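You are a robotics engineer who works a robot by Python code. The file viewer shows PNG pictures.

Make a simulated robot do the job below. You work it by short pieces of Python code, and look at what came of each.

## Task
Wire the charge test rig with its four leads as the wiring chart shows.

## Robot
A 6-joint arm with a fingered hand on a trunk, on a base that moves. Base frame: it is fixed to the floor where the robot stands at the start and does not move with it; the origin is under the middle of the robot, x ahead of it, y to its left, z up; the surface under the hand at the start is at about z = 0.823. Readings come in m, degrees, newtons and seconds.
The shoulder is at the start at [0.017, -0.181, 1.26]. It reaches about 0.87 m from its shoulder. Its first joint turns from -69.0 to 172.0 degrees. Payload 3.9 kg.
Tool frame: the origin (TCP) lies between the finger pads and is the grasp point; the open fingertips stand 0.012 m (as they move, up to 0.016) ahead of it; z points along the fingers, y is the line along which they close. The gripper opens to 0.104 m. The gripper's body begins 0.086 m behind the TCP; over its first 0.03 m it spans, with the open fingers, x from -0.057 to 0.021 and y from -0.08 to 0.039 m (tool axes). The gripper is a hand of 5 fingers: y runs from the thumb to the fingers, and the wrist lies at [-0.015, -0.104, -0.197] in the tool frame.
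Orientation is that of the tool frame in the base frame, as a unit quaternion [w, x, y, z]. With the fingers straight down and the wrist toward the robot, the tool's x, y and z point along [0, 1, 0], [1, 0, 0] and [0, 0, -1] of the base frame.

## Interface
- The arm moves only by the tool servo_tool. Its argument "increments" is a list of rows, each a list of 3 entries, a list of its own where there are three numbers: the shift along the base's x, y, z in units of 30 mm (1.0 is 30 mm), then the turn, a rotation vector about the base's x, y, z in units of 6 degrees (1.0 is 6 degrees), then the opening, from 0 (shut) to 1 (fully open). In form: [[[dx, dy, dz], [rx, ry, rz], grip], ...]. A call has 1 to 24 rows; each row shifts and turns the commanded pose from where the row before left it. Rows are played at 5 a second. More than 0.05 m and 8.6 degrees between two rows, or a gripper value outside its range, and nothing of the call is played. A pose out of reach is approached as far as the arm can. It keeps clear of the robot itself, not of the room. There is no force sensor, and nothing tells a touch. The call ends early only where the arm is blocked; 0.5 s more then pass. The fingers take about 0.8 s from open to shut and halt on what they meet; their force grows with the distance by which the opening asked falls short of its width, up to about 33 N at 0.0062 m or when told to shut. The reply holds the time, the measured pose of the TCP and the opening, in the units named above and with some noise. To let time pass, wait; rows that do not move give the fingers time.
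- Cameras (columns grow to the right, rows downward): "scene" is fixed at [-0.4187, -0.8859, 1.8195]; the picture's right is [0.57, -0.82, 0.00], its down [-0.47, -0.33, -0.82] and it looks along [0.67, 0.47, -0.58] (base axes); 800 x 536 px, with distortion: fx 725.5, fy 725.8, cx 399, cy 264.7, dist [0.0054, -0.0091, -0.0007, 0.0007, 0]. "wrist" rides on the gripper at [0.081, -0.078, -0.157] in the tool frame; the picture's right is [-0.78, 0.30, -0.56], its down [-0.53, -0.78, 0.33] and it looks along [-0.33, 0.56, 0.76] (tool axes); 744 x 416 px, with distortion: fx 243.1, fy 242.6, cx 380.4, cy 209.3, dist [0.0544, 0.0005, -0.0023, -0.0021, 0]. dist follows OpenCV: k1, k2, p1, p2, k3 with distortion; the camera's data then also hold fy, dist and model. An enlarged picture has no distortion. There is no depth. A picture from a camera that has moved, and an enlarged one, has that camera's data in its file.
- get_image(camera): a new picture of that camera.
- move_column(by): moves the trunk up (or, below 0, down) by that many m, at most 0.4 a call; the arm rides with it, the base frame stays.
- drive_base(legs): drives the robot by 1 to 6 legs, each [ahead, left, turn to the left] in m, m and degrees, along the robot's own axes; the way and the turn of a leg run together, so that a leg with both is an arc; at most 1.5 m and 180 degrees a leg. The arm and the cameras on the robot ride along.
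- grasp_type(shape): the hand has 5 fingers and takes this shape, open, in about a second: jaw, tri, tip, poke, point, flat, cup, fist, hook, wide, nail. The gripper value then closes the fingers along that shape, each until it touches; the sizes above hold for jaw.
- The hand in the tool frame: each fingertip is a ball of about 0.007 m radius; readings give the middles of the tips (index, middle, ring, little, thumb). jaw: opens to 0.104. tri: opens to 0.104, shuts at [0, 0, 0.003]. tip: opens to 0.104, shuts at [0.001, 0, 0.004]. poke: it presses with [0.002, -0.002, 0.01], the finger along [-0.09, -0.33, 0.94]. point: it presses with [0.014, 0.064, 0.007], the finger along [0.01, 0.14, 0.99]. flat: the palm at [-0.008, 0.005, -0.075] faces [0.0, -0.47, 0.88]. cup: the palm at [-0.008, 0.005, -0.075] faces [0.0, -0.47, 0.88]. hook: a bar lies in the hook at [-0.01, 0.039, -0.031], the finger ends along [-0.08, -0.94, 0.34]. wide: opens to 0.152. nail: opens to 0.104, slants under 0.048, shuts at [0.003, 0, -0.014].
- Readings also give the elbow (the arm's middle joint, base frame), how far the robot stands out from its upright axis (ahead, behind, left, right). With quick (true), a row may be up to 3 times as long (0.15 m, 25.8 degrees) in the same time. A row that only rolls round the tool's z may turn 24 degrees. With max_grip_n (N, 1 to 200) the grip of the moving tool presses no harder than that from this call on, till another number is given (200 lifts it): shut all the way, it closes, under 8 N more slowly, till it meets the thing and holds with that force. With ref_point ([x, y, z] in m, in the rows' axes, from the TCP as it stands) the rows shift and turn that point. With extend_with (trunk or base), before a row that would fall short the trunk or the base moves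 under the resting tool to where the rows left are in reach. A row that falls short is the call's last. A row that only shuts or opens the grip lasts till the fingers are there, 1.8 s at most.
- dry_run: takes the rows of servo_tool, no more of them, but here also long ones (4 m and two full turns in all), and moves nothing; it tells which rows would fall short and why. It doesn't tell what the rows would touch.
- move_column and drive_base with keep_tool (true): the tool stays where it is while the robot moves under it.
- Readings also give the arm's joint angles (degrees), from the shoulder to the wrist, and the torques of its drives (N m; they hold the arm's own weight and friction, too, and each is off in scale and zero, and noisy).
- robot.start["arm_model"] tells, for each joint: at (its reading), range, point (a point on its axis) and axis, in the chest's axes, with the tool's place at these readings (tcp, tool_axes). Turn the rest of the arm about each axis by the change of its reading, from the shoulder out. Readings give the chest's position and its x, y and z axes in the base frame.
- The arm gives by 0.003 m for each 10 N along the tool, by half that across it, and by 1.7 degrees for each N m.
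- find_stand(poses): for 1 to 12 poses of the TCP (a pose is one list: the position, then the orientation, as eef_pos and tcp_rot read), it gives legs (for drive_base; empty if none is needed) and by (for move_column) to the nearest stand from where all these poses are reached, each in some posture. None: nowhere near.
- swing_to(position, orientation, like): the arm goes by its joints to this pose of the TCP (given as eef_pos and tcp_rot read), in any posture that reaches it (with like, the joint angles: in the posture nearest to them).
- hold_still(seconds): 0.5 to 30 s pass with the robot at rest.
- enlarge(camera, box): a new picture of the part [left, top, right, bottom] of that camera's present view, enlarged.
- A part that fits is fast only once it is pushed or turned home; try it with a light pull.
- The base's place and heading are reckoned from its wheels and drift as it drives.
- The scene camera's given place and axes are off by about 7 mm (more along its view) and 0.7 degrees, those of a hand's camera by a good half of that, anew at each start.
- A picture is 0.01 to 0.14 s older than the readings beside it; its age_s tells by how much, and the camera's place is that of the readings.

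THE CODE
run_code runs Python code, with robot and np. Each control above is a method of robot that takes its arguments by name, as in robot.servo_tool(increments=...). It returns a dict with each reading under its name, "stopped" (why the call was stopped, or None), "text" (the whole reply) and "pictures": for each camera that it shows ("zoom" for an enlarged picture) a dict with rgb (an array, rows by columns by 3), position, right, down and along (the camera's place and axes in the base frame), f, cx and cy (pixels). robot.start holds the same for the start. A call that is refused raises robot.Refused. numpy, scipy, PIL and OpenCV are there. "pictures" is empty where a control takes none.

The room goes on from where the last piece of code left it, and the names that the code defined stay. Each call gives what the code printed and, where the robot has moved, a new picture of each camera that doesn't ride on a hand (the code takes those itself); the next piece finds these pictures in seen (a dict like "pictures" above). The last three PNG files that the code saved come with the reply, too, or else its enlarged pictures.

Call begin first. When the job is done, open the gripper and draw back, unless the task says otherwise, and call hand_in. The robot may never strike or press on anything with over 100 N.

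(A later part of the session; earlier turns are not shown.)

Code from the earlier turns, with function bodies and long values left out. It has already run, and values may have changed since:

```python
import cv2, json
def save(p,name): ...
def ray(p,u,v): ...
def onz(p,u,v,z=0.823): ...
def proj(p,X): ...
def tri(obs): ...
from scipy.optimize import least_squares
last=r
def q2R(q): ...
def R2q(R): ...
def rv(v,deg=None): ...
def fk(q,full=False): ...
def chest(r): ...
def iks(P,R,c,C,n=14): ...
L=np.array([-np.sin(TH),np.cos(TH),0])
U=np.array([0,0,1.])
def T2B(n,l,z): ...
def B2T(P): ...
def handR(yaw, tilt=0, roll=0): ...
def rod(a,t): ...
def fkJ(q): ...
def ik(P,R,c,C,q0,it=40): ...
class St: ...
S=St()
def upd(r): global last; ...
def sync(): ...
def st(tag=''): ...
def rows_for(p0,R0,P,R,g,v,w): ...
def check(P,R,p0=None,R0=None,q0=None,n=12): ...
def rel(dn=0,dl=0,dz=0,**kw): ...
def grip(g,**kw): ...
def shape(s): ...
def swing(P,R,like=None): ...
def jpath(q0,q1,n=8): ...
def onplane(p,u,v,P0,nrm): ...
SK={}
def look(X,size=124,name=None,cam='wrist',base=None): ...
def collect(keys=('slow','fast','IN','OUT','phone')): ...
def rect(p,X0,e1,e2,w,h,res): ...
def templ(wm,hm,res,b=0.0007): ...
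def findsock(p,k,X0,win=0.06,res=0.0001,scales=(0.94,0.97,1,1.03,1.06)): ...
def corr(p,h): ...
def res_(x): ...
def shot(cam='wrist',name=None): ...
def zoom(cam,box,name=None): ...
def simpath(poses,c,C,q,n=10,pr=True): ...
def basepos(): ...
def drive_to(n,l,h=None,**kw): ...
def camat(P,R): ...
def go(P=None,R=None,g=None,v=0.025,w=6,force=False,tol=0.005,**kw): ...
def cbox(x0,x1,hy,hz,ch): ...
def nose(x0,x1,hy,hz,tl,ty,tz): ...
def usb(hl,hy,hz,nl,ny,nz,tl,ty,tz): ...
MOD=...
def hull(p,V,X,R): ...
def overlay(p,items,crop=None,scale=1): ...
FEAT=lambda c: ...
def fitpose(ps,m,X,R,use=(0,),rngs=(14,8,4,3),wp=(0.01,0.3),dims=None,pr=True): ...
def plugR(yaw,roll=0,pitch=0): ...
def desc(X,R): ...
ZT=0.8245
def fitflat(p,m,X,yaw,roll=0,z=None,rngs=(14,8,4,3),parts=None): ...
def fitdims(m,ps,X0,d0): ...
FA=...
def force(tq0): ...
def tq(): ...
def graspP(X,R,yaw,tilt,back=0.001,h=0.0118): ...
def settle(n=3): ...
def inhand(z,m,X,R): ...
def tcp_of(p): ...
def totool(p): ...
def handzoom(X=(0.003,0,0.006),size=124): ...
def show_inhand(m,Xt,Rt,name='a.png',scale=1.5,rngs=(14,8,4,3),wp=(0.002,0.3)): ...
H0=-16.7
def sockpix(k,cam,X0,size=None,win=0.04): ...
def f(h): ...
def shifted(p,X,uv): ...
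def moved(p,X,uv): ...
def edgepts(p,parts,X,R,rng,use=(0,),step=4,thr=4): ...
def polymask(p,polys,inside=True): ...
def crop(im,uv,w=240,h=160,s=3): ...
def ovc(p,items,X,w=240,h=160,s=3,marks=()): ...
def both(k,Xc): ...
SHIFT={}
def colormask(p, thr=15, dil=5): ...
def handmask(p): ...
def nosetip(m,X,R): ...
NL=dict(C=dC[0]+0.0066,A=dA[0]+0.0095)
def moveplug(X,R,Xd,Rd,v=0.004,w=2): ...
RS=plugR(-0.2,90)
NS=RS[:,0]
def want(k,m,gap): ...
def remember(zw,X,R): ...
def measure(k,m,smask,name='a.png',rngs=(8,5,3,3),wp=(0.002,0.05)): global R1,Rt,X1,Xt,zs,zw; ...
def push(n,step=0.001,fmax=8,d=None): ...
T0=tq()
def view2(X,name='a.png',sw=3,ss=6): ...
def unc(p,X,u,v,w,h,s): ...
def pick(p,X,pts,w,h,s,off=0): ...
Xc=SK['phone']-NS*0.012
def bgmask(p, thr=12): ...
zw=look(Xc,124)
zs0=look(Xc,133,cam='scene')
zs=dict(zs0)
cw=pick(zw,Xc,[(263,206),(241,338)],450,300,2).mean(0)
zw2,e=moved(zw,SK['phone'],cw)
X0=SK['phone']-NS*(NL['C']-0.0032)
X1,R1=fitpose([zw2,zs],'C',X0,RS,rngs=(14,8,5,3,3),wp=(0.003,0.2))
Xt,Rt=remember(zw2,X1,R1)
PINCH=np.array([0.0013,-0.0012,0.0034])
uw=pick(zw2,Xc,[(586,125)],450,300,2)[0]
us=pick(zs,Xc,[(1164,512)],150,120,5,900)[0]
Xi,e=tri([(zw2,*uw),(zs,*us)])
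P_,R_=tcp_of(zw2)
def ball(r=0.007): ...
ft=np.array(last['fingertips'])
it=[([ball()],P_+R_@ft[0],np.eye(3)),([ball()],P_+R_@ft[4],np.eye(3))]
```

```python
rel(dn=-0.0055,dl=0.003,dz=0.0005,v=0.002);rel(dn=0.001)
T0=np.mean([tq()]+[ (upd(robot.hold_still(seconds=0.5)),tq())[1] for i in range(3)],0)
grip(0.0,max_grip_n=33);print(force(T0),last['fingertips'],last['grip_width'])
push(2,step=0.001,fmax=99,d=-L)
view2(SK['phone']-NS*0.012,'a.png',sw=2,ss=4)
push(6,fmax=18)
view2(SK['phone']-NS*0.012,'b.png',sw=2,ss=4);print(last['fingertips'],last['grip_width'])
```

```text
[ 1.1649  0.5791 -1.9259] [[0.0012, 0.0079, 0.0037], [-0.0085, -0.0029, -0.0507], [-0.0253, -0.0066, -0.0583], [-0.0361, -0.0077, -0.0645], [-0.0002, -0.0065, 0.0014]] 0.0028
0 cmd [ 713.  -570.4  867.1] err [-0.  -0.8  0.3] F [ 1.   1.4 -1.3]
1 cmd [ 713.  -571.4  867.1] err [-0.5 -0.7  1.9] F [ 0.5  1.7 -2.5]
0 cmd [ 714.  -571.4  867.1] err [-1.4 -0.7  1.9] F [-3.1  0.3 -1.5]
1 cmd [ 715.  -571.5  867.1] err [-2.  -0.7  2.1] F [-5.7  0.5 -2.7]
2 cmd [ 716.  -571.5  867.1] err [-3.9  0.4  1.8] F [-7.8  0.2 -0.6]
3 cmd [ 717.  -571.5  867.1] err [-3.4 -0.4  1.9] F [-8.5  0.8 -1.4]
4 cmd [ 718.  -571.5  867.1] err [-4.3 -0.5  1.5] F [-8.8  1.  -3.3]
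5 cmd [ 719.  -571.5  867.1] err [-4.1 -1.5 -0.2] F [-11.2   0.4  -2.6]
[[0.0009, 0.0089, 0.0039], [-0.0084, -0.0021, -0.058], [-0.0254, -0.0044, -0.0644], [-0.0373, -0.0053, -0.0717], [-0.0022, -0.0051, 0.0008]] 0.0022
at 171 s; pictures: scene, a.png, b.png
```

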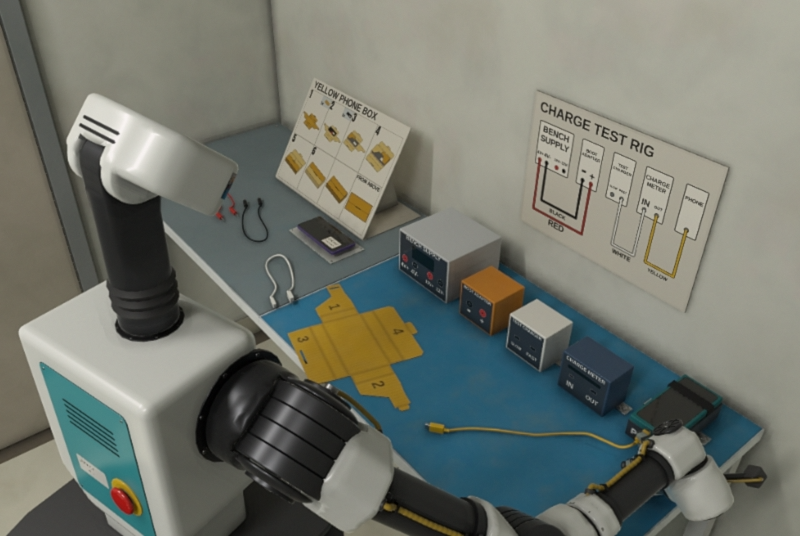

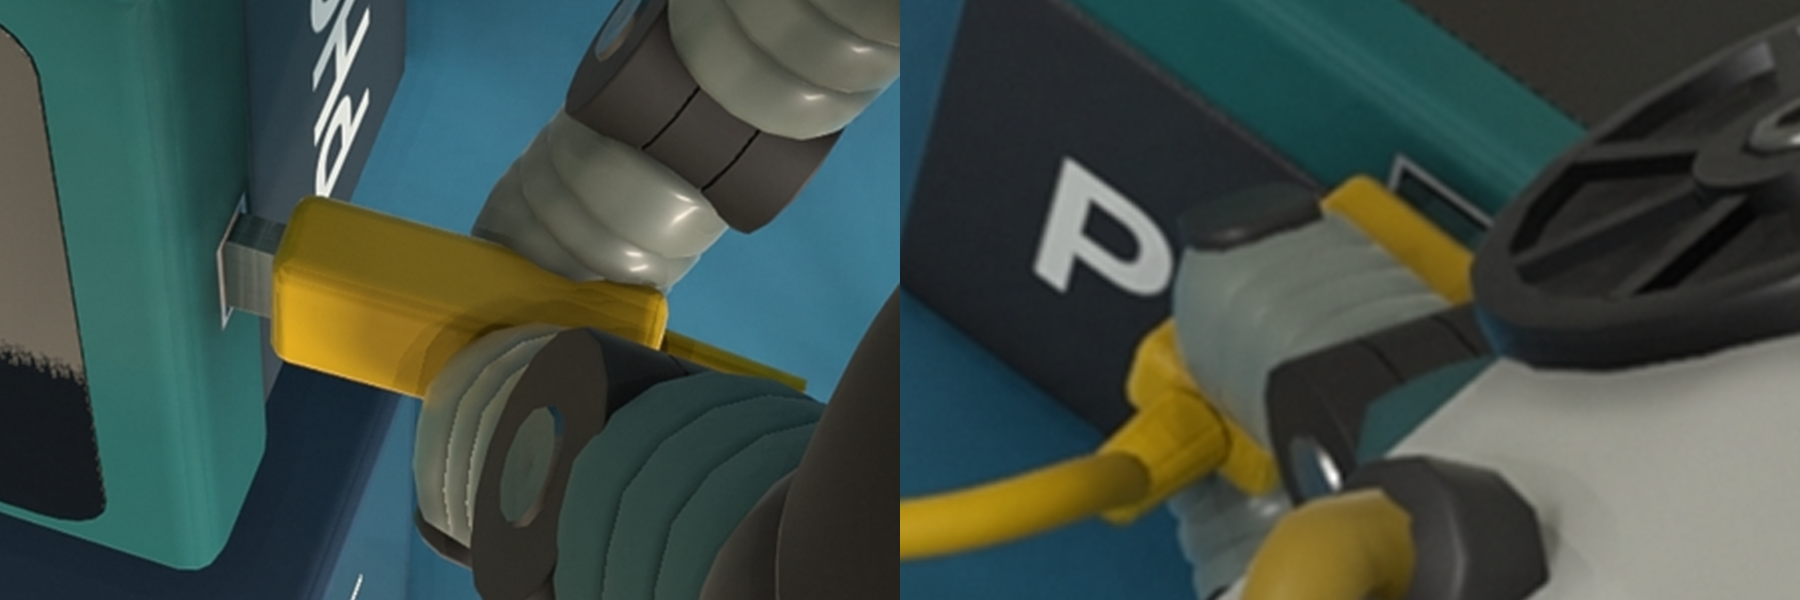

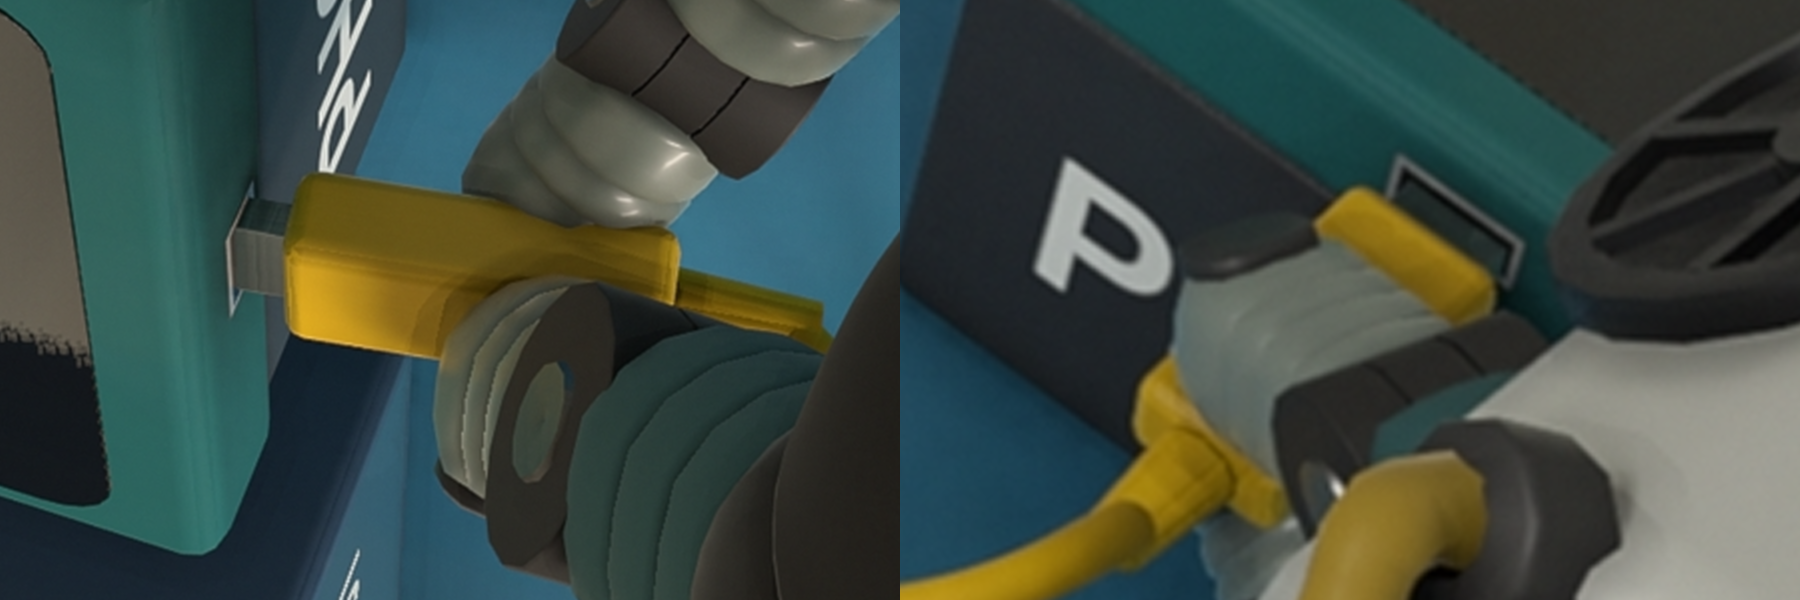

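```python
def automask(p,thr=0.13,r=3):
    im=cv2.GaussianBlur(p['rgb'].astype(np.float32),(0,0),0.7)
    bg=((im[...,2]-im[...,0])/(im[...,2]+im[...,0]+1)>thr).astype(np.uint8)
    return cv2.dilate(bg,cv2.getStructuringElement(cv2.MORPH_ELLIPSE,(2*r+1,2*r+1)))>0
def measure2(k,m,X0,R0,name='a.png',rngs=(14,8,5,3,3)):
    # plug in or at the socket; scene camera trusted, wrist camera's position left free
    global zw,zs,X1,R1
    Xc=SK[k]-NS*0.012
    zw=look(Xc,124);zs=look(Xc,133,cam='scene');zs['position']=zs['position']+SHIFT.get(('scene',k),0)
    zw['position']=zw['position']+SHIFT.get(('wrist',k),0)
    zw['mask']=handmask(zw);zs['mask']=automask(zs)
    parts=MOD[m];x=np.zeros(9)+1e-9;X,R=X0,R0;pos0=zw['position'].copy()
    for it,rng in enumerate(rngs):
        ps=[zw,zs];E=[edgepts(zw,parts,X,R,rng+6*(it==0)),edgepts(zs,parts,X,R,max(2,rng//2))]
        M=[(np.array([parts[k_][a]*(1-t)+parts[k_][b]*t for k_,a,b,t,q,n in e]),np.array([o[4] for o in e]),np.array([o[5] for o in e])) for e in E]
        def f(x):
            Xn=X0+R0@x[:3];Rn=R0@rv(x[3:6]);zw['position']=pos0+x[6:]
            o=[((proj(p,Xn+V@Rn.T)-Q)*Nn).sum(1)*w_ for p,(V,Q,Nn),w_ in zip(ps,M,(1,2)) if len(V)>1]
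            # the nose passes through the socket's middle
            d=Rn[:,0];hit=Xn+d*((SK[k]-Xn)@NS)/(d@NS)-SK[k]
            return np.concatenate(o+[x[:3]/0.004,x[3:6]/0.2,x[6:]/0.0015,hit/0.0004])
        s=least_squares(f,x,loss='soft_l1',f_scale=max(1,rng/4),x_scale=[.001]*3+[.05]*3+[.001]*3);x=s.x;f(x);X=X0+R0@x[:3];R=R0@rv(x[3:6])
    X1,R1=X,R;print(len(E[0]),len(E[1]),desc(X,R),'| nose - socket',(B2T(X+R[:,0]*NL[m]-SK[k])*1000).round(2),'centre off axis',(B2T(X-SK[k])*1000).round(1)[1:])
    if name:save(np.hstack([ovc(zw,[(m,X,R)],Xc,w=400,h=250,s=2,marks=[SK[k]]),ovc(zs,[(m,X,R)],Xc,w=160,h=125,s=4)]),name)
measure2('phone','C',X1,plugR(0,90,-5),'a.png')
push(3,step=0.001,fmax=99,d=U)
measure2('phone','C',X1,RS,'b.png')
```

```text
70 9 T [ 0.7204 -0.573   0.8672] yaw 2.0 up 5.4 roll 90.7 | nose - socket [6.72 0.11 0.61] centre off axis [-0.6 -1.2]
0 cmd [ 719.  -571.5  868.1] err [-4.3 -1.1 -0.7] F [-10.2  -0.1  -3.9]
1 cmd [ 719.  -571.5  869.1] err [-5.5 -0.9 -1.5] F [-12.9   0.3  -4. ]
2 cmd [ 719.  -571.5  870.1] err [-5.3 -1.5 -1.1] F [-8.5  1.3 -5.8]
72 9 T [ 0.7161 -0.5728  0.8676] yaw 2.0 up 2.6 roll 91.5 | nose - socket [2.53 0.25 0.11] centre off axis [-0.4 -0.8]
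at 172 s; pictures: scene, a.png, b.png
```

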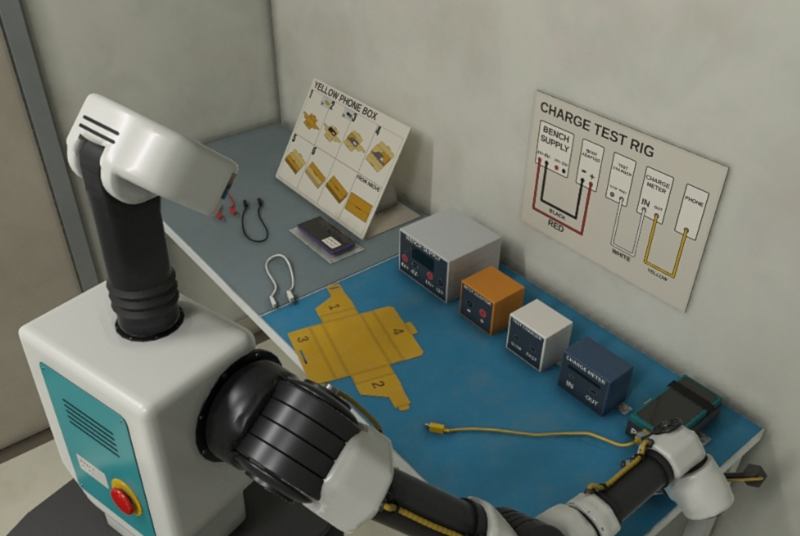

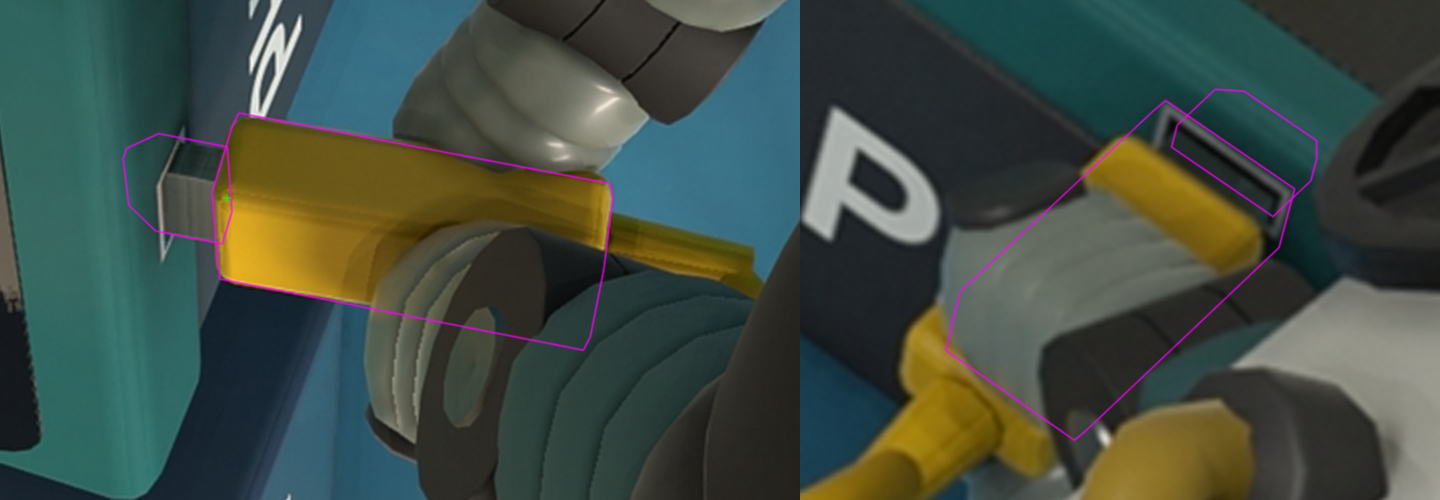

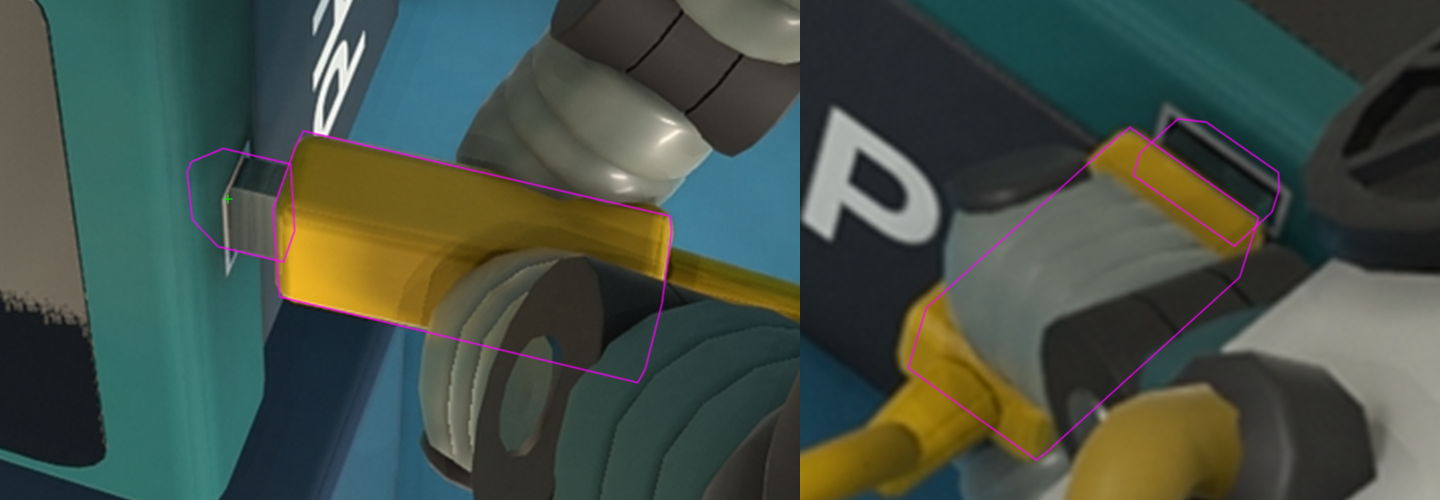

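```python
push(4,fmax=20)
view2(SK['phone']-NS*0.012,'a.png',sw=2,ss=4);print(last['fingertips'],last['grip_width'])
```

```text
0 cmd [ 720.  -571.5  870.1] err [-5.8 -1.5 -1.4] F [-12.8  -0.   -5. ]
1 cmd [ 721.  -571.5  870.1] err [-6.5 -0.3 -1.3] F [-15.2   0.1  -4.4]
2 cmd [ 722.  -571.5  870.1] err [-5.5 -0.3  0.1] F [-11.5   0.7  -3.6]
3 cmd [ 723.  -571.5  870.1] err [-6.4 -0.4  0.6] F [-13.9   1.4  -3.1]
[[0.001, 0.0091, 0.0044], [-0.0084, -0.0021, -0.058], [-0.0254, -0.0044, -0.0644], [-0.0373, -0.0053, -0.0717], [0.0001, -0.0058, 0.001]] 0.0029
at 174 s; pictures: scene, a.png
```

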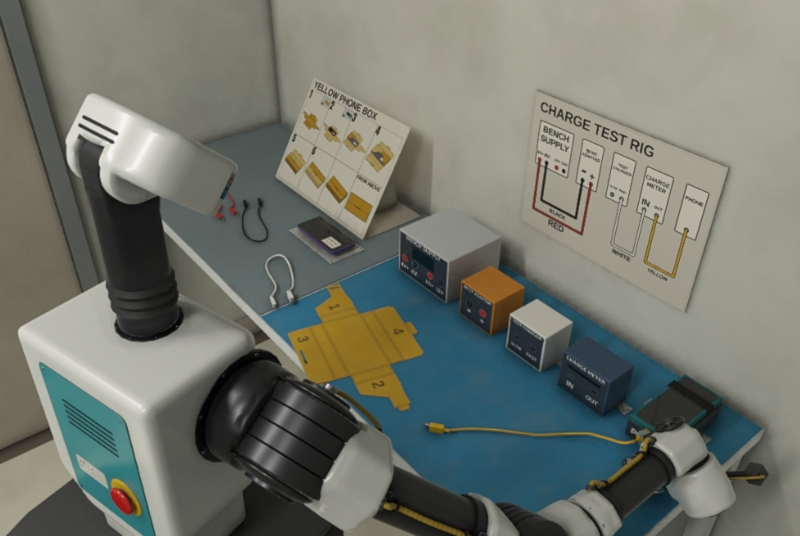

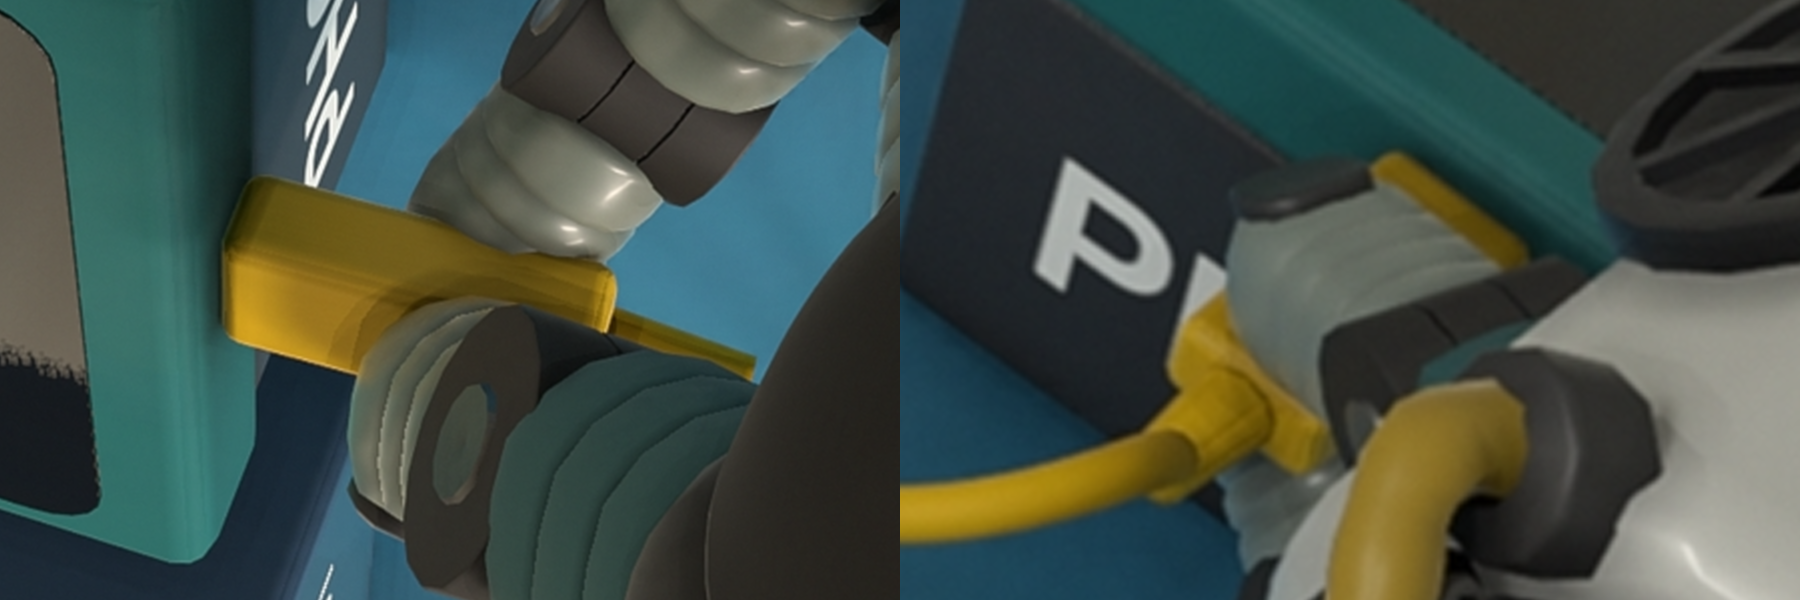

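```python
push(2,fmax=19)
view2(SK['phone']-NS*0.012,'a.png',sw=2,ss=4)
rel(dz=-0.002,v=0.001,force=True,tol=1)
for i in range(12):
    go(S.cp-NS*0.001,force=True,tol=1);F=force(T0);print(i,(B2T(S.p-S.cp)*1000).round(1),F.round(1))
    if F[0]>2.0:break
view2(SK['phone']-NS*0.012,'b.png',sw=2,ss=4)
push(1,fmax=99)
grip(0.16)
view2(SK['phone']-NS*0.012,'c.png',sw=2,ss=4)
```

```text
0 cmd [ 724.  -571.5  870.1] err [-7.3 -0.5  0.4] F [-15.6   0.2  -2.4]
1 cmd [ 725.  -571.5  870.1] err [-7.9 -0.6  0.3] F [-19.    0.9  -1.2]
0 [-4.5 -0.4  0.2] [-10.2   1.1  -4.2]
1 [-4.  -0.3  0.2] [-10.    1.4  -3.7]
2 [-3.2 -1.8 -0.1] [-8.7  0.5 -2.2]
3 [-2.8 -1.7  0.2] [-6.4  1.2 -2.9]
4 [-2.  -0.8  0.7] [-5.6  1.1 -4. ]
5 [-1.6 -0.6  1.1] [-2.3  0.9 -3.8]
6 [-0.6 -0.6  1. ] [-2.5  0.5 -3.7]
7 [-0.3 -0.8  2.1] [ 1.5  1.4 -3.4]
8 [ 0.5 -0.7  2.6] [ 2.2  1.7 -3.2]
0 cmd [ 717.  -571.5  868.1] err [-0.6 -0.7  2.6] F [ 2.2  1.5 -3.1]
at 181 s; pictures: scene, a.png, b.png, c.png
```

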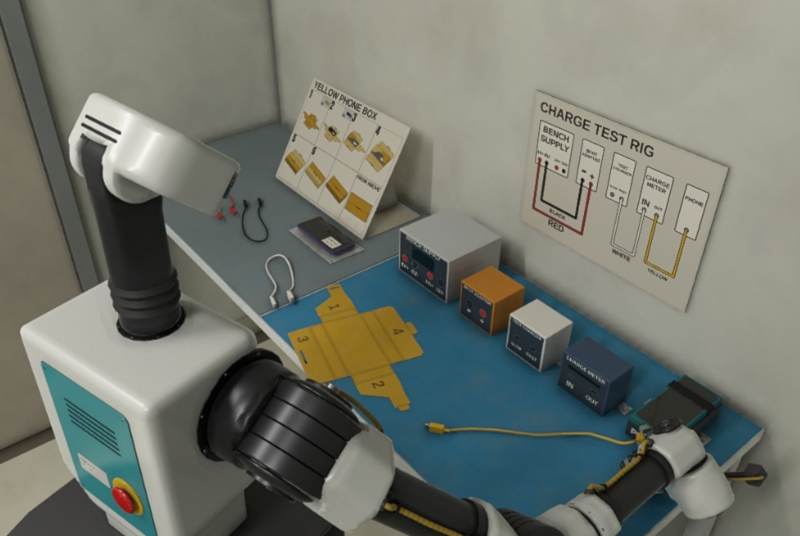

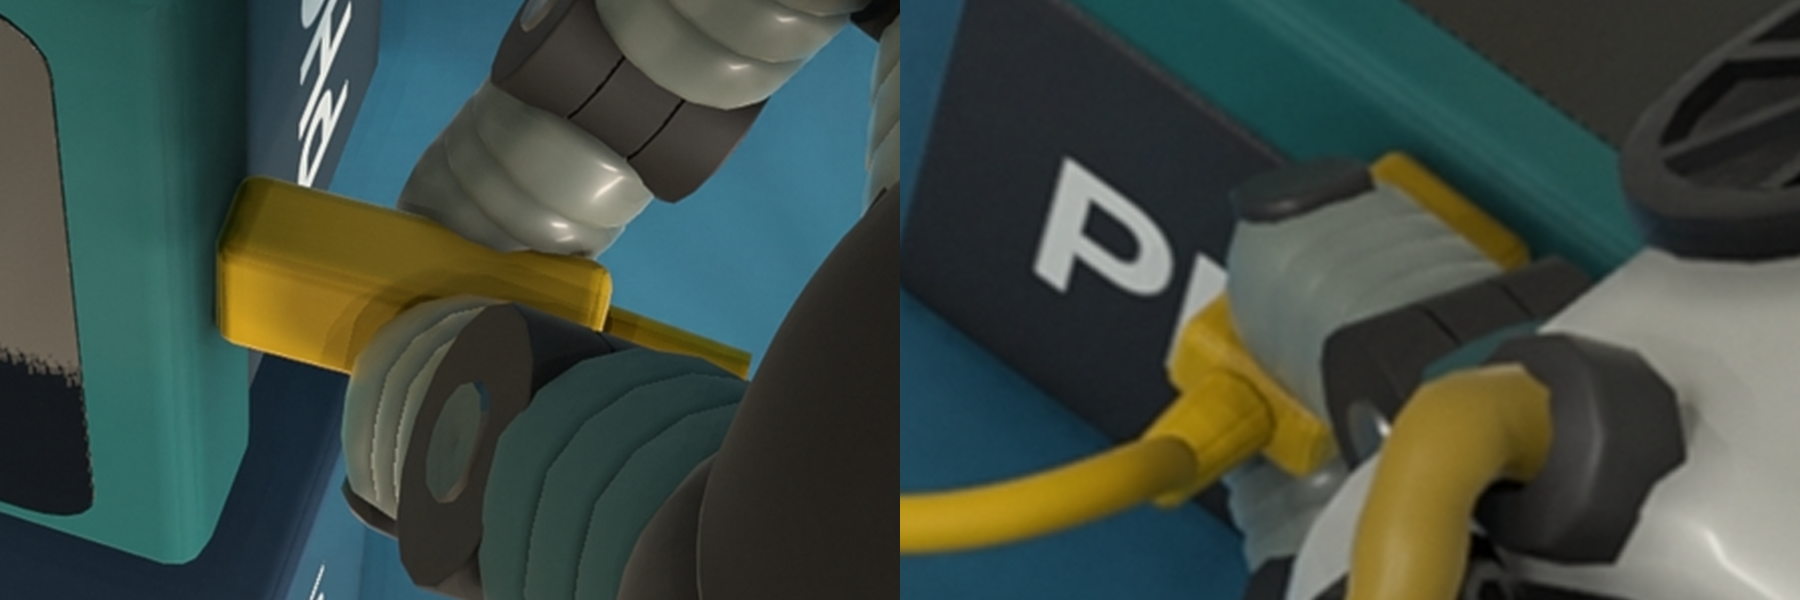

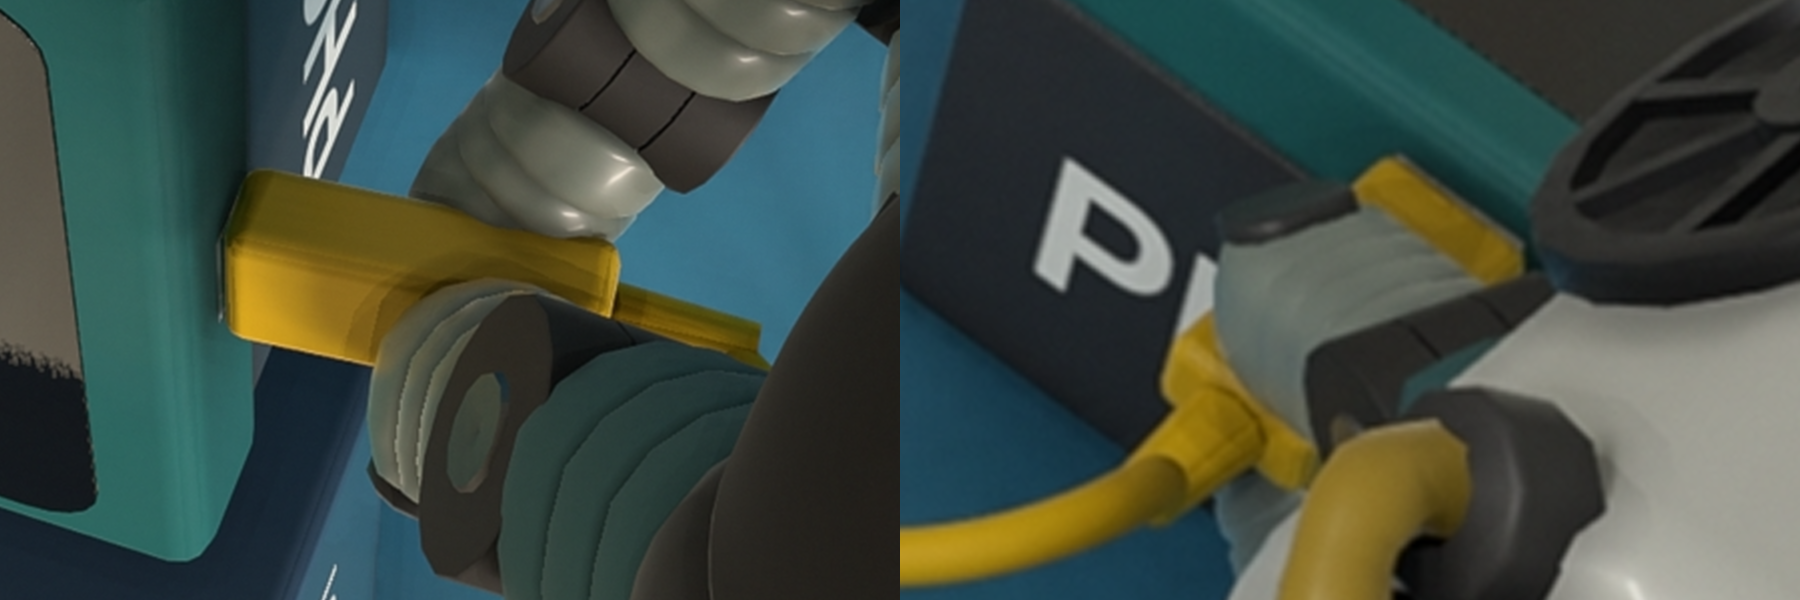

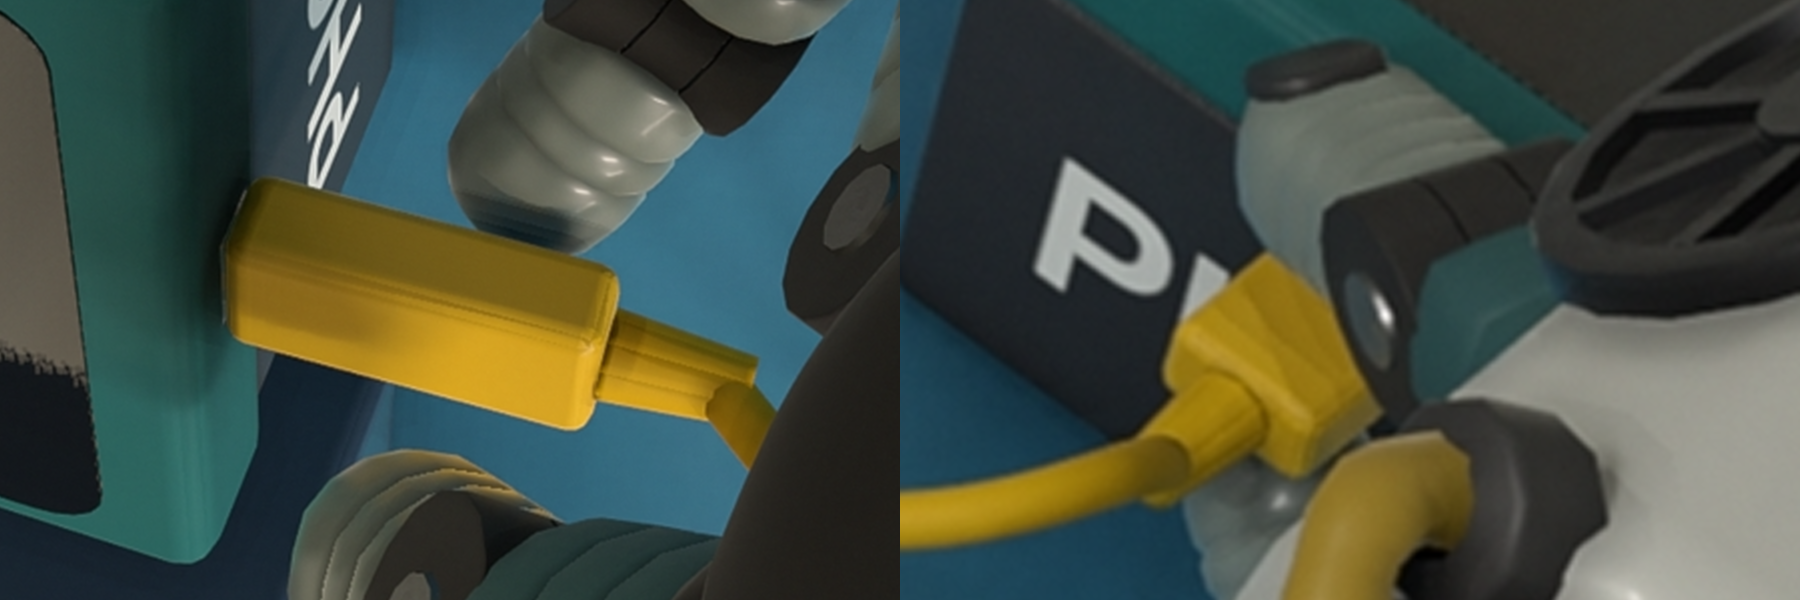

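```python
rel(dz=-0.001,v=0.001)
grip(0.0,max_grip_n=33)
push(9,fmax=15)
for i in range(10):
    go(S.cp-NS*0.0015,force=True,tol=1);F=force(T0)
    if F[0]>-4.5:break
print(F);grip(0.16)
go(S.cp-S.cR[:,2]*0.03-L*0.01,v=0.005);st()
view2(SK['phone']-NS*0.012,'a.png',sw=2,ss=4);
```

```text
0 cmd [ 718.  -571.5  867.1] err [-1.2 -1.9  3.6] F [-3.1 -0.9  1.1]
1 cmd [ 719.  -571.5  867.1] err [-0.7 -1.   1.4] F [-4.  -1.3 -0.1]
2 cmd [ 720.  -571.5  867.1] err [-1.6  0.2  1. ] F [-6.1 -0.7 -0.1]
3 cmd [ 721.  -571.5  867.1] err [-2.3 -0.   0.9] F [-6.8 -0.9  0.1]
4 cmd [ 722.  -571.5  867.1] err [-3.1  0.   0.7] F [-8.3 -1.3  0.1]
5 cmd [ 723.  -571.5  867.1] err [-4.6 -1.1 -0.8] F [-9.8 -0.9 -0.2]
6 cmd [ 724.  -571.5  867.1] err [-5.4 -1.1 -0.7] F [-11.9  -1.8  -0.3]
7 cmd [ 725.  -571.5  867.1] err [-6.  -1.3 -0.7] F [-12.8  -0.8  -1.1]
8 cmd [ 726.  -571.5  867.1] err [-6.8 -1.5  1.1] F [-16.1   0.1  -1.3]
[-2.7694  0.9856 -1.6569]
 T [ 0.7025 -0.6082  0.8704] err [ 0.1 -1.4  1.9] rot err [-0.   0.1  0.3] w 0.017 q [ 27.6  39.9  59.7  80.2 -67.7 110.5] elb [ 0.28 -0.69  1.05] t 191.7
at 192 s; pictures: scene, a.png
```

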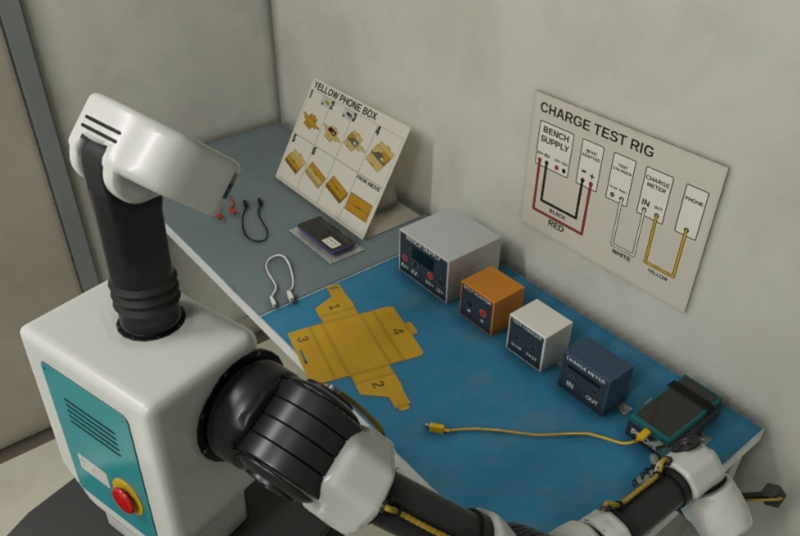

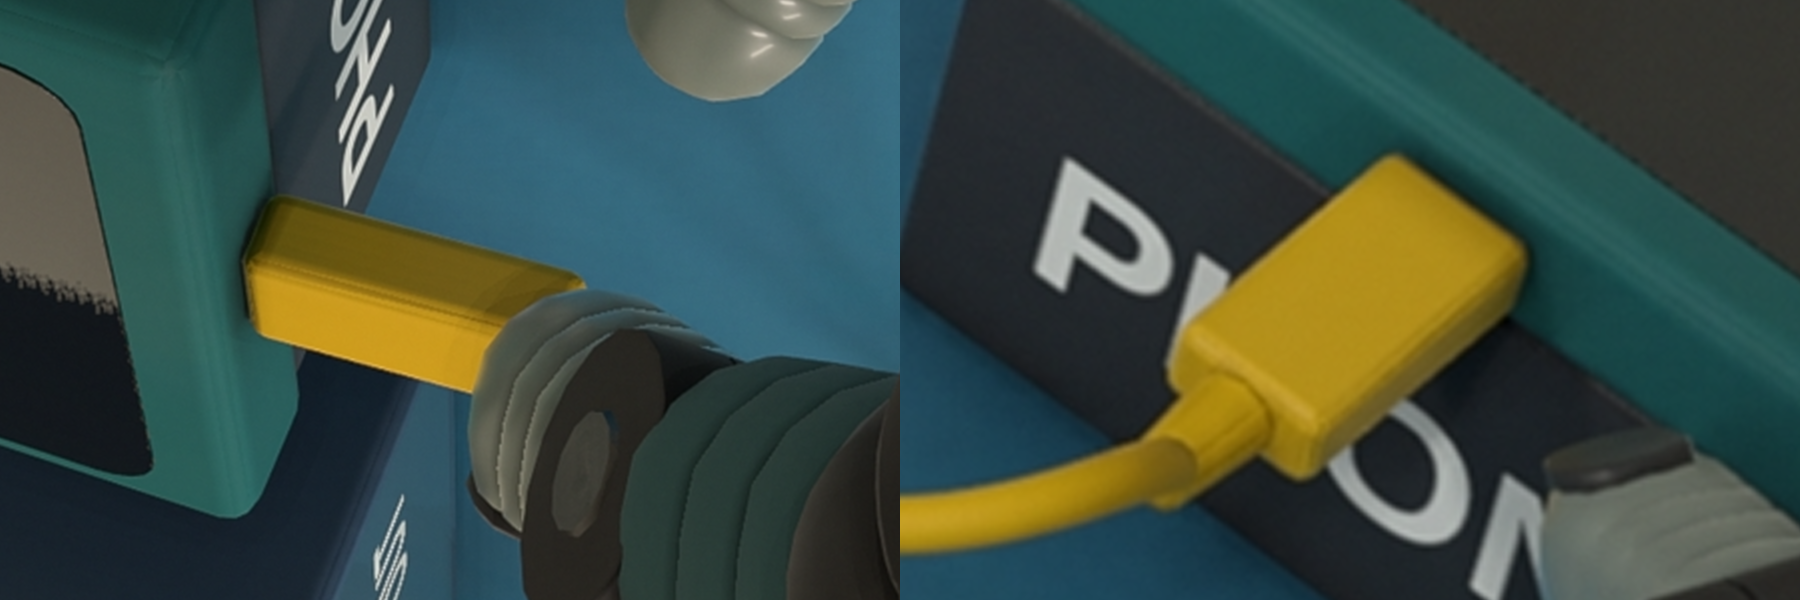

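```python
go(T2B(0.67,-0.62,0.90),v=0.012)
go(T2B(0.62,-0.55,0.93),handR(H0+10,35,75));
go(T2B(0.60,-0.47,0.93),handR(H0+45,35,45));
go(T2B(0.57,-0.40,0.92),handR(H0+90,35,15));
go(T2B(0.51,-0.33,0.88),handR(H0+140,35,0));st()
grip(0.16)
z=look(FA[3][0],150);XA,RA,yawA,med,_=fitflat(z,'A',FA[3][0],146,rngs=(30,14,8,4,3));print(desc(XA,RA),med)
save(overlay(z,[('A',XA,RA)],scale=1.5),'a.png')
```

```text
T [ 0.5098 -0.3293  0.8823] err [-0.2  0.7  2.3] rot err [ 0.1 -0.3 -0.1] w 0.017 q [ 20.9   9.8  98.2  55.2 -93.3  -7. ] elb [ 0.23 -0.54  0.96] t 201.6
T [ 0.4742 -0.3176  0.8323] yaw 127.1 up -0.0 roll 0.0 0.07213612241219378
at 202 s; pictures: scene, a.png
```

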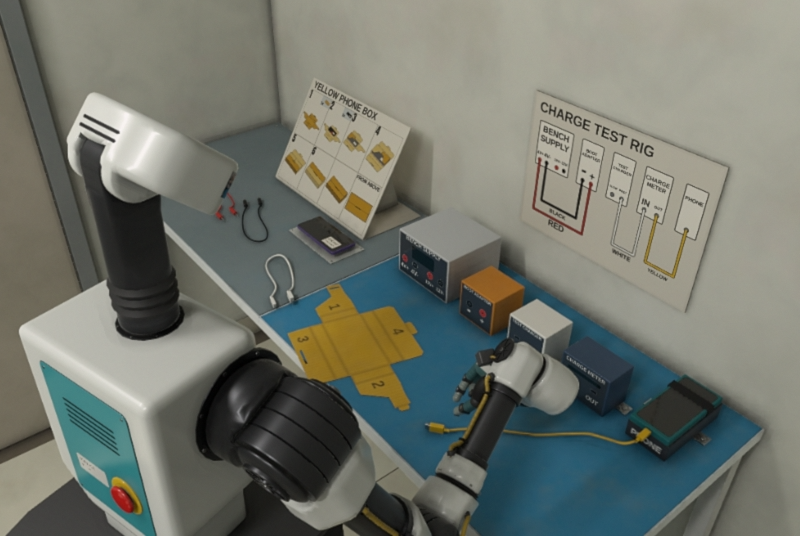

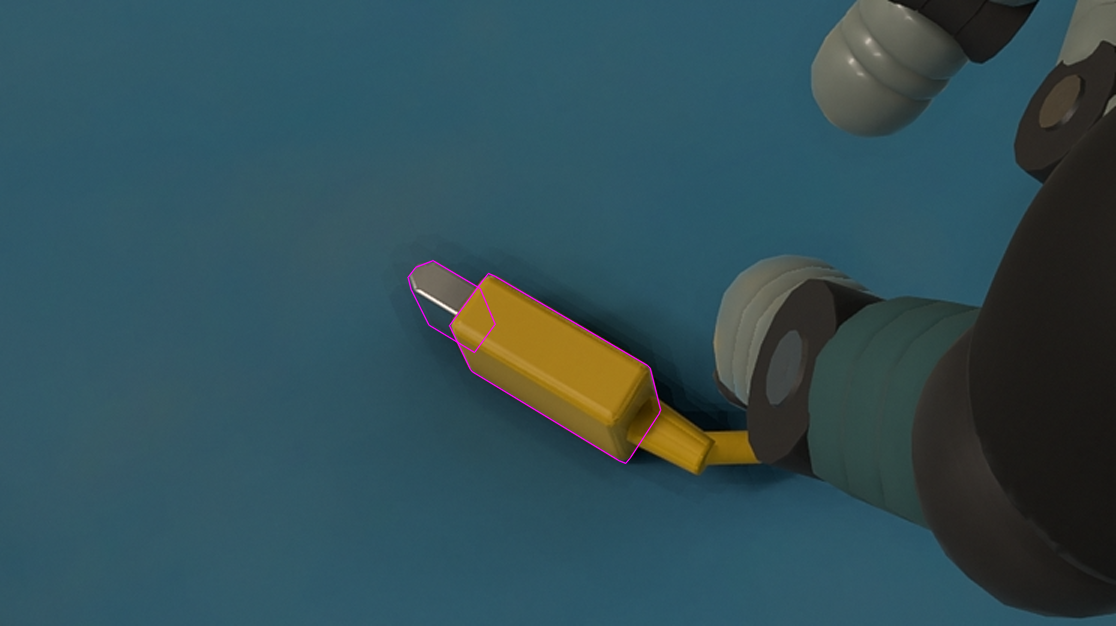

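```python
def locate(m,X,yaw,roll=0,rngs=(25,14,8,4,3),size=124,name=None,mask=False):
    z=look(X+U*0.003,size)
    if mask:z['mask']=handmask(z)
    X,R,yaw,med,_=fitflat(z,m,X,yaw,roll,rngs=rngs)
    if name:save(overlay(z,[(m,X,R)],scale=1.5),name)
    P_,R_=tcp_of(z);return X,R,yaw,R_.T@(X-P_),med
def lineup(Xt_,R,ahead,yc=-0.0007):
    d=S.cR@(Xt_-np.array([0.0008,yc,0.0036]))-R[:,0]*ahead;d[2]=0;return d
def pickup(m,X,yaw,tilt=35,roll=0,ahead=0.0025,g=0.17,close=True,hv=0.022,ftouch=2.0):
    global Xt,Rt,T0
    R=plugR(yaw,roll)
    if abs(S.g-g)>1e-6:grip(g)
    P,Rh=graspP(X,R,yaw,tilt,back=ahead)
    go(P+U*(hv+0.012),Rh,v=0.015)
    X,R,yaw,Xt,med=locate(m,X,yaw,roll);print('hover',desc(X,R),round(med,2))
    d=lineup(Xt,R,ahead);go(S.cp+d-U*0.012,handR(H0+yaw,tilt),v=0.008)
    go(S.cp+U*(ZT+0.0165-S.cp[2]-(S.p[2]-S.cp[2])*0.5),v=0.005)
    X,R,yaw,Xt,med=locate(m,X,yaw,roll,rngs=(25,14,8,4,3));d=lineup(Xt,R,ahead);print('low',desc(X,R),round(med,2),'corr',(B2T(d)*1000).round(1))
    if np.linalg.norm(d)>0.006: save(overlay(look(X,124),[(m,X,R)],scale=1.5),'a.png');raise Exception('check')
    go(S.cp+d-U*0.002,v=0.002);T0=np.mean([tq()]+[(upd(robot.hold_still(seconds=0.5)),tq())[1] for i in range(2)],0)
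    for i in range(10):
        rel(dz=-0.0009);F=force(T0)
        if F[2]>ftouch and S.p[2]-ZT<0.014:break
    print('touch',round((S.cp[2]-ZT)*1000,1),round((S.p[2]-ZT)*1000,1),F.round(1))
    X,R,yaw,Xt,med=locate(m,X,yaw,roll,rngs=(20,10,6,4,3),name='a.png');Rt=S.R.T@R;print('final',(Xt*1000).round(1),'left',(B2T(lineup(Xt,R,ahead))*1000).round(1),round(med,2))
    return X,R,yaw
XA,RA,yawA=pickup('A',XA,yawA)
```

```text
hover T [ 0.4743 -0.3179  0.8323] yaw 127.0 up -0.0 roll 0.0 0.12
low T [ 0.473  -0.3171  0.8323] yaw 127.0 up -0.0 roll 0.0 0.29 corr [ 0.9 -0.8  0. ]
touch 8.4 11.8 [-0.8  0.2  2.1]
final [ 2.9 -1.4  6. ] left [-0.9  0.1  0. ] 0.31
at 210 s; pictures: scene, a.png
```

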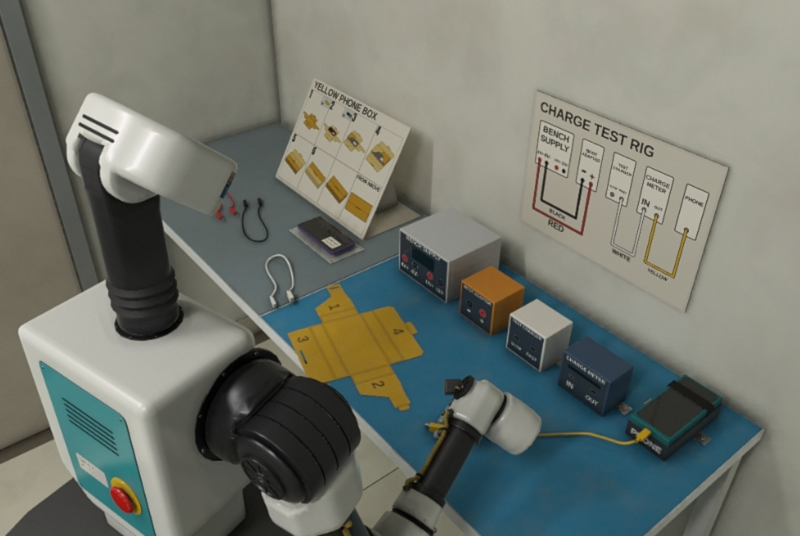

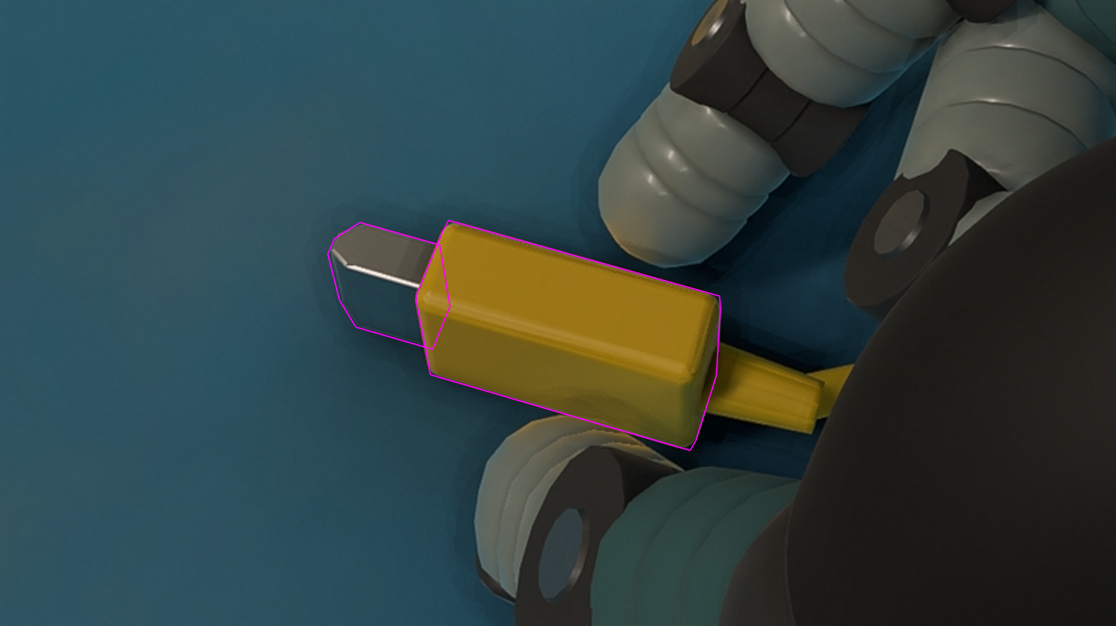

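```python
grip(0.0,max_grip_n=8);zplace=S.cp[2];rel(dz=0.015,v=0.005)
Xt,Rt=show_inhand('A',Xt,Rt,'a.png',wp=(0.001,0.1))
c,C=chest(last)
for n_,l_,y_ in [(0.42,-0.50,130),(0.42,-0.55,140),(0.42,-0.55,120),(0.43,-0.58,150),(0.45,-0.55,120),(0.45,-0.58,140),(0.42,-0.60,160)]:
    print(n_,l_,y_,check(T2B(n_,l_,0.85),handR(H0+y_,35)))
```

```text
fit n 85 median px 0.19
in tool [ 2.2876 -1.7094  7.0404] T [ 0.4751 -0.3174  0.8455] yaw 132.4 up 2.0 roll -0.2 0.0047 [0.0014, 0.0092, 0.0037] [0.0003, -0.0118, 0.0032]
0.42 -0.5 130 (np.True_, array([-16.,  55.,   0., 115.,  89., -53.,  -4.]), np.float64(0.938))
0.42 -0.55 140 (np.True_, array([-13.,  61.,   0., 105., 105., -61., -23.]), np.float64(0.939))
0.42 -0.55 120 (np.True_, array([-33.,  78.,   0., 115., 109., -24.,  -9.]), np.float64(0.938))
0.43 -0.58 150 (np.True_, array([ -3.,  56.,   0.,  95., 104., -79., -33.]), np.float64(0.941))
0.45 -0.55 120 (np.True_, array([-21.,  66.,   0., 111.,  99., -39.,  -4.]), np.float64(0.939))
0.45 -0.58 140 (np.True_, array([ -5.,  58.,   0.,  96., 105., -69., -27.]), np.float64(0.94))
0.42 -0.6 160 (np.True_, array([  2.,  54.,   0.,  90., 103., -90., -41.]), np.float64(0.941))
at 213 s; pictures: scene, a.png
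```

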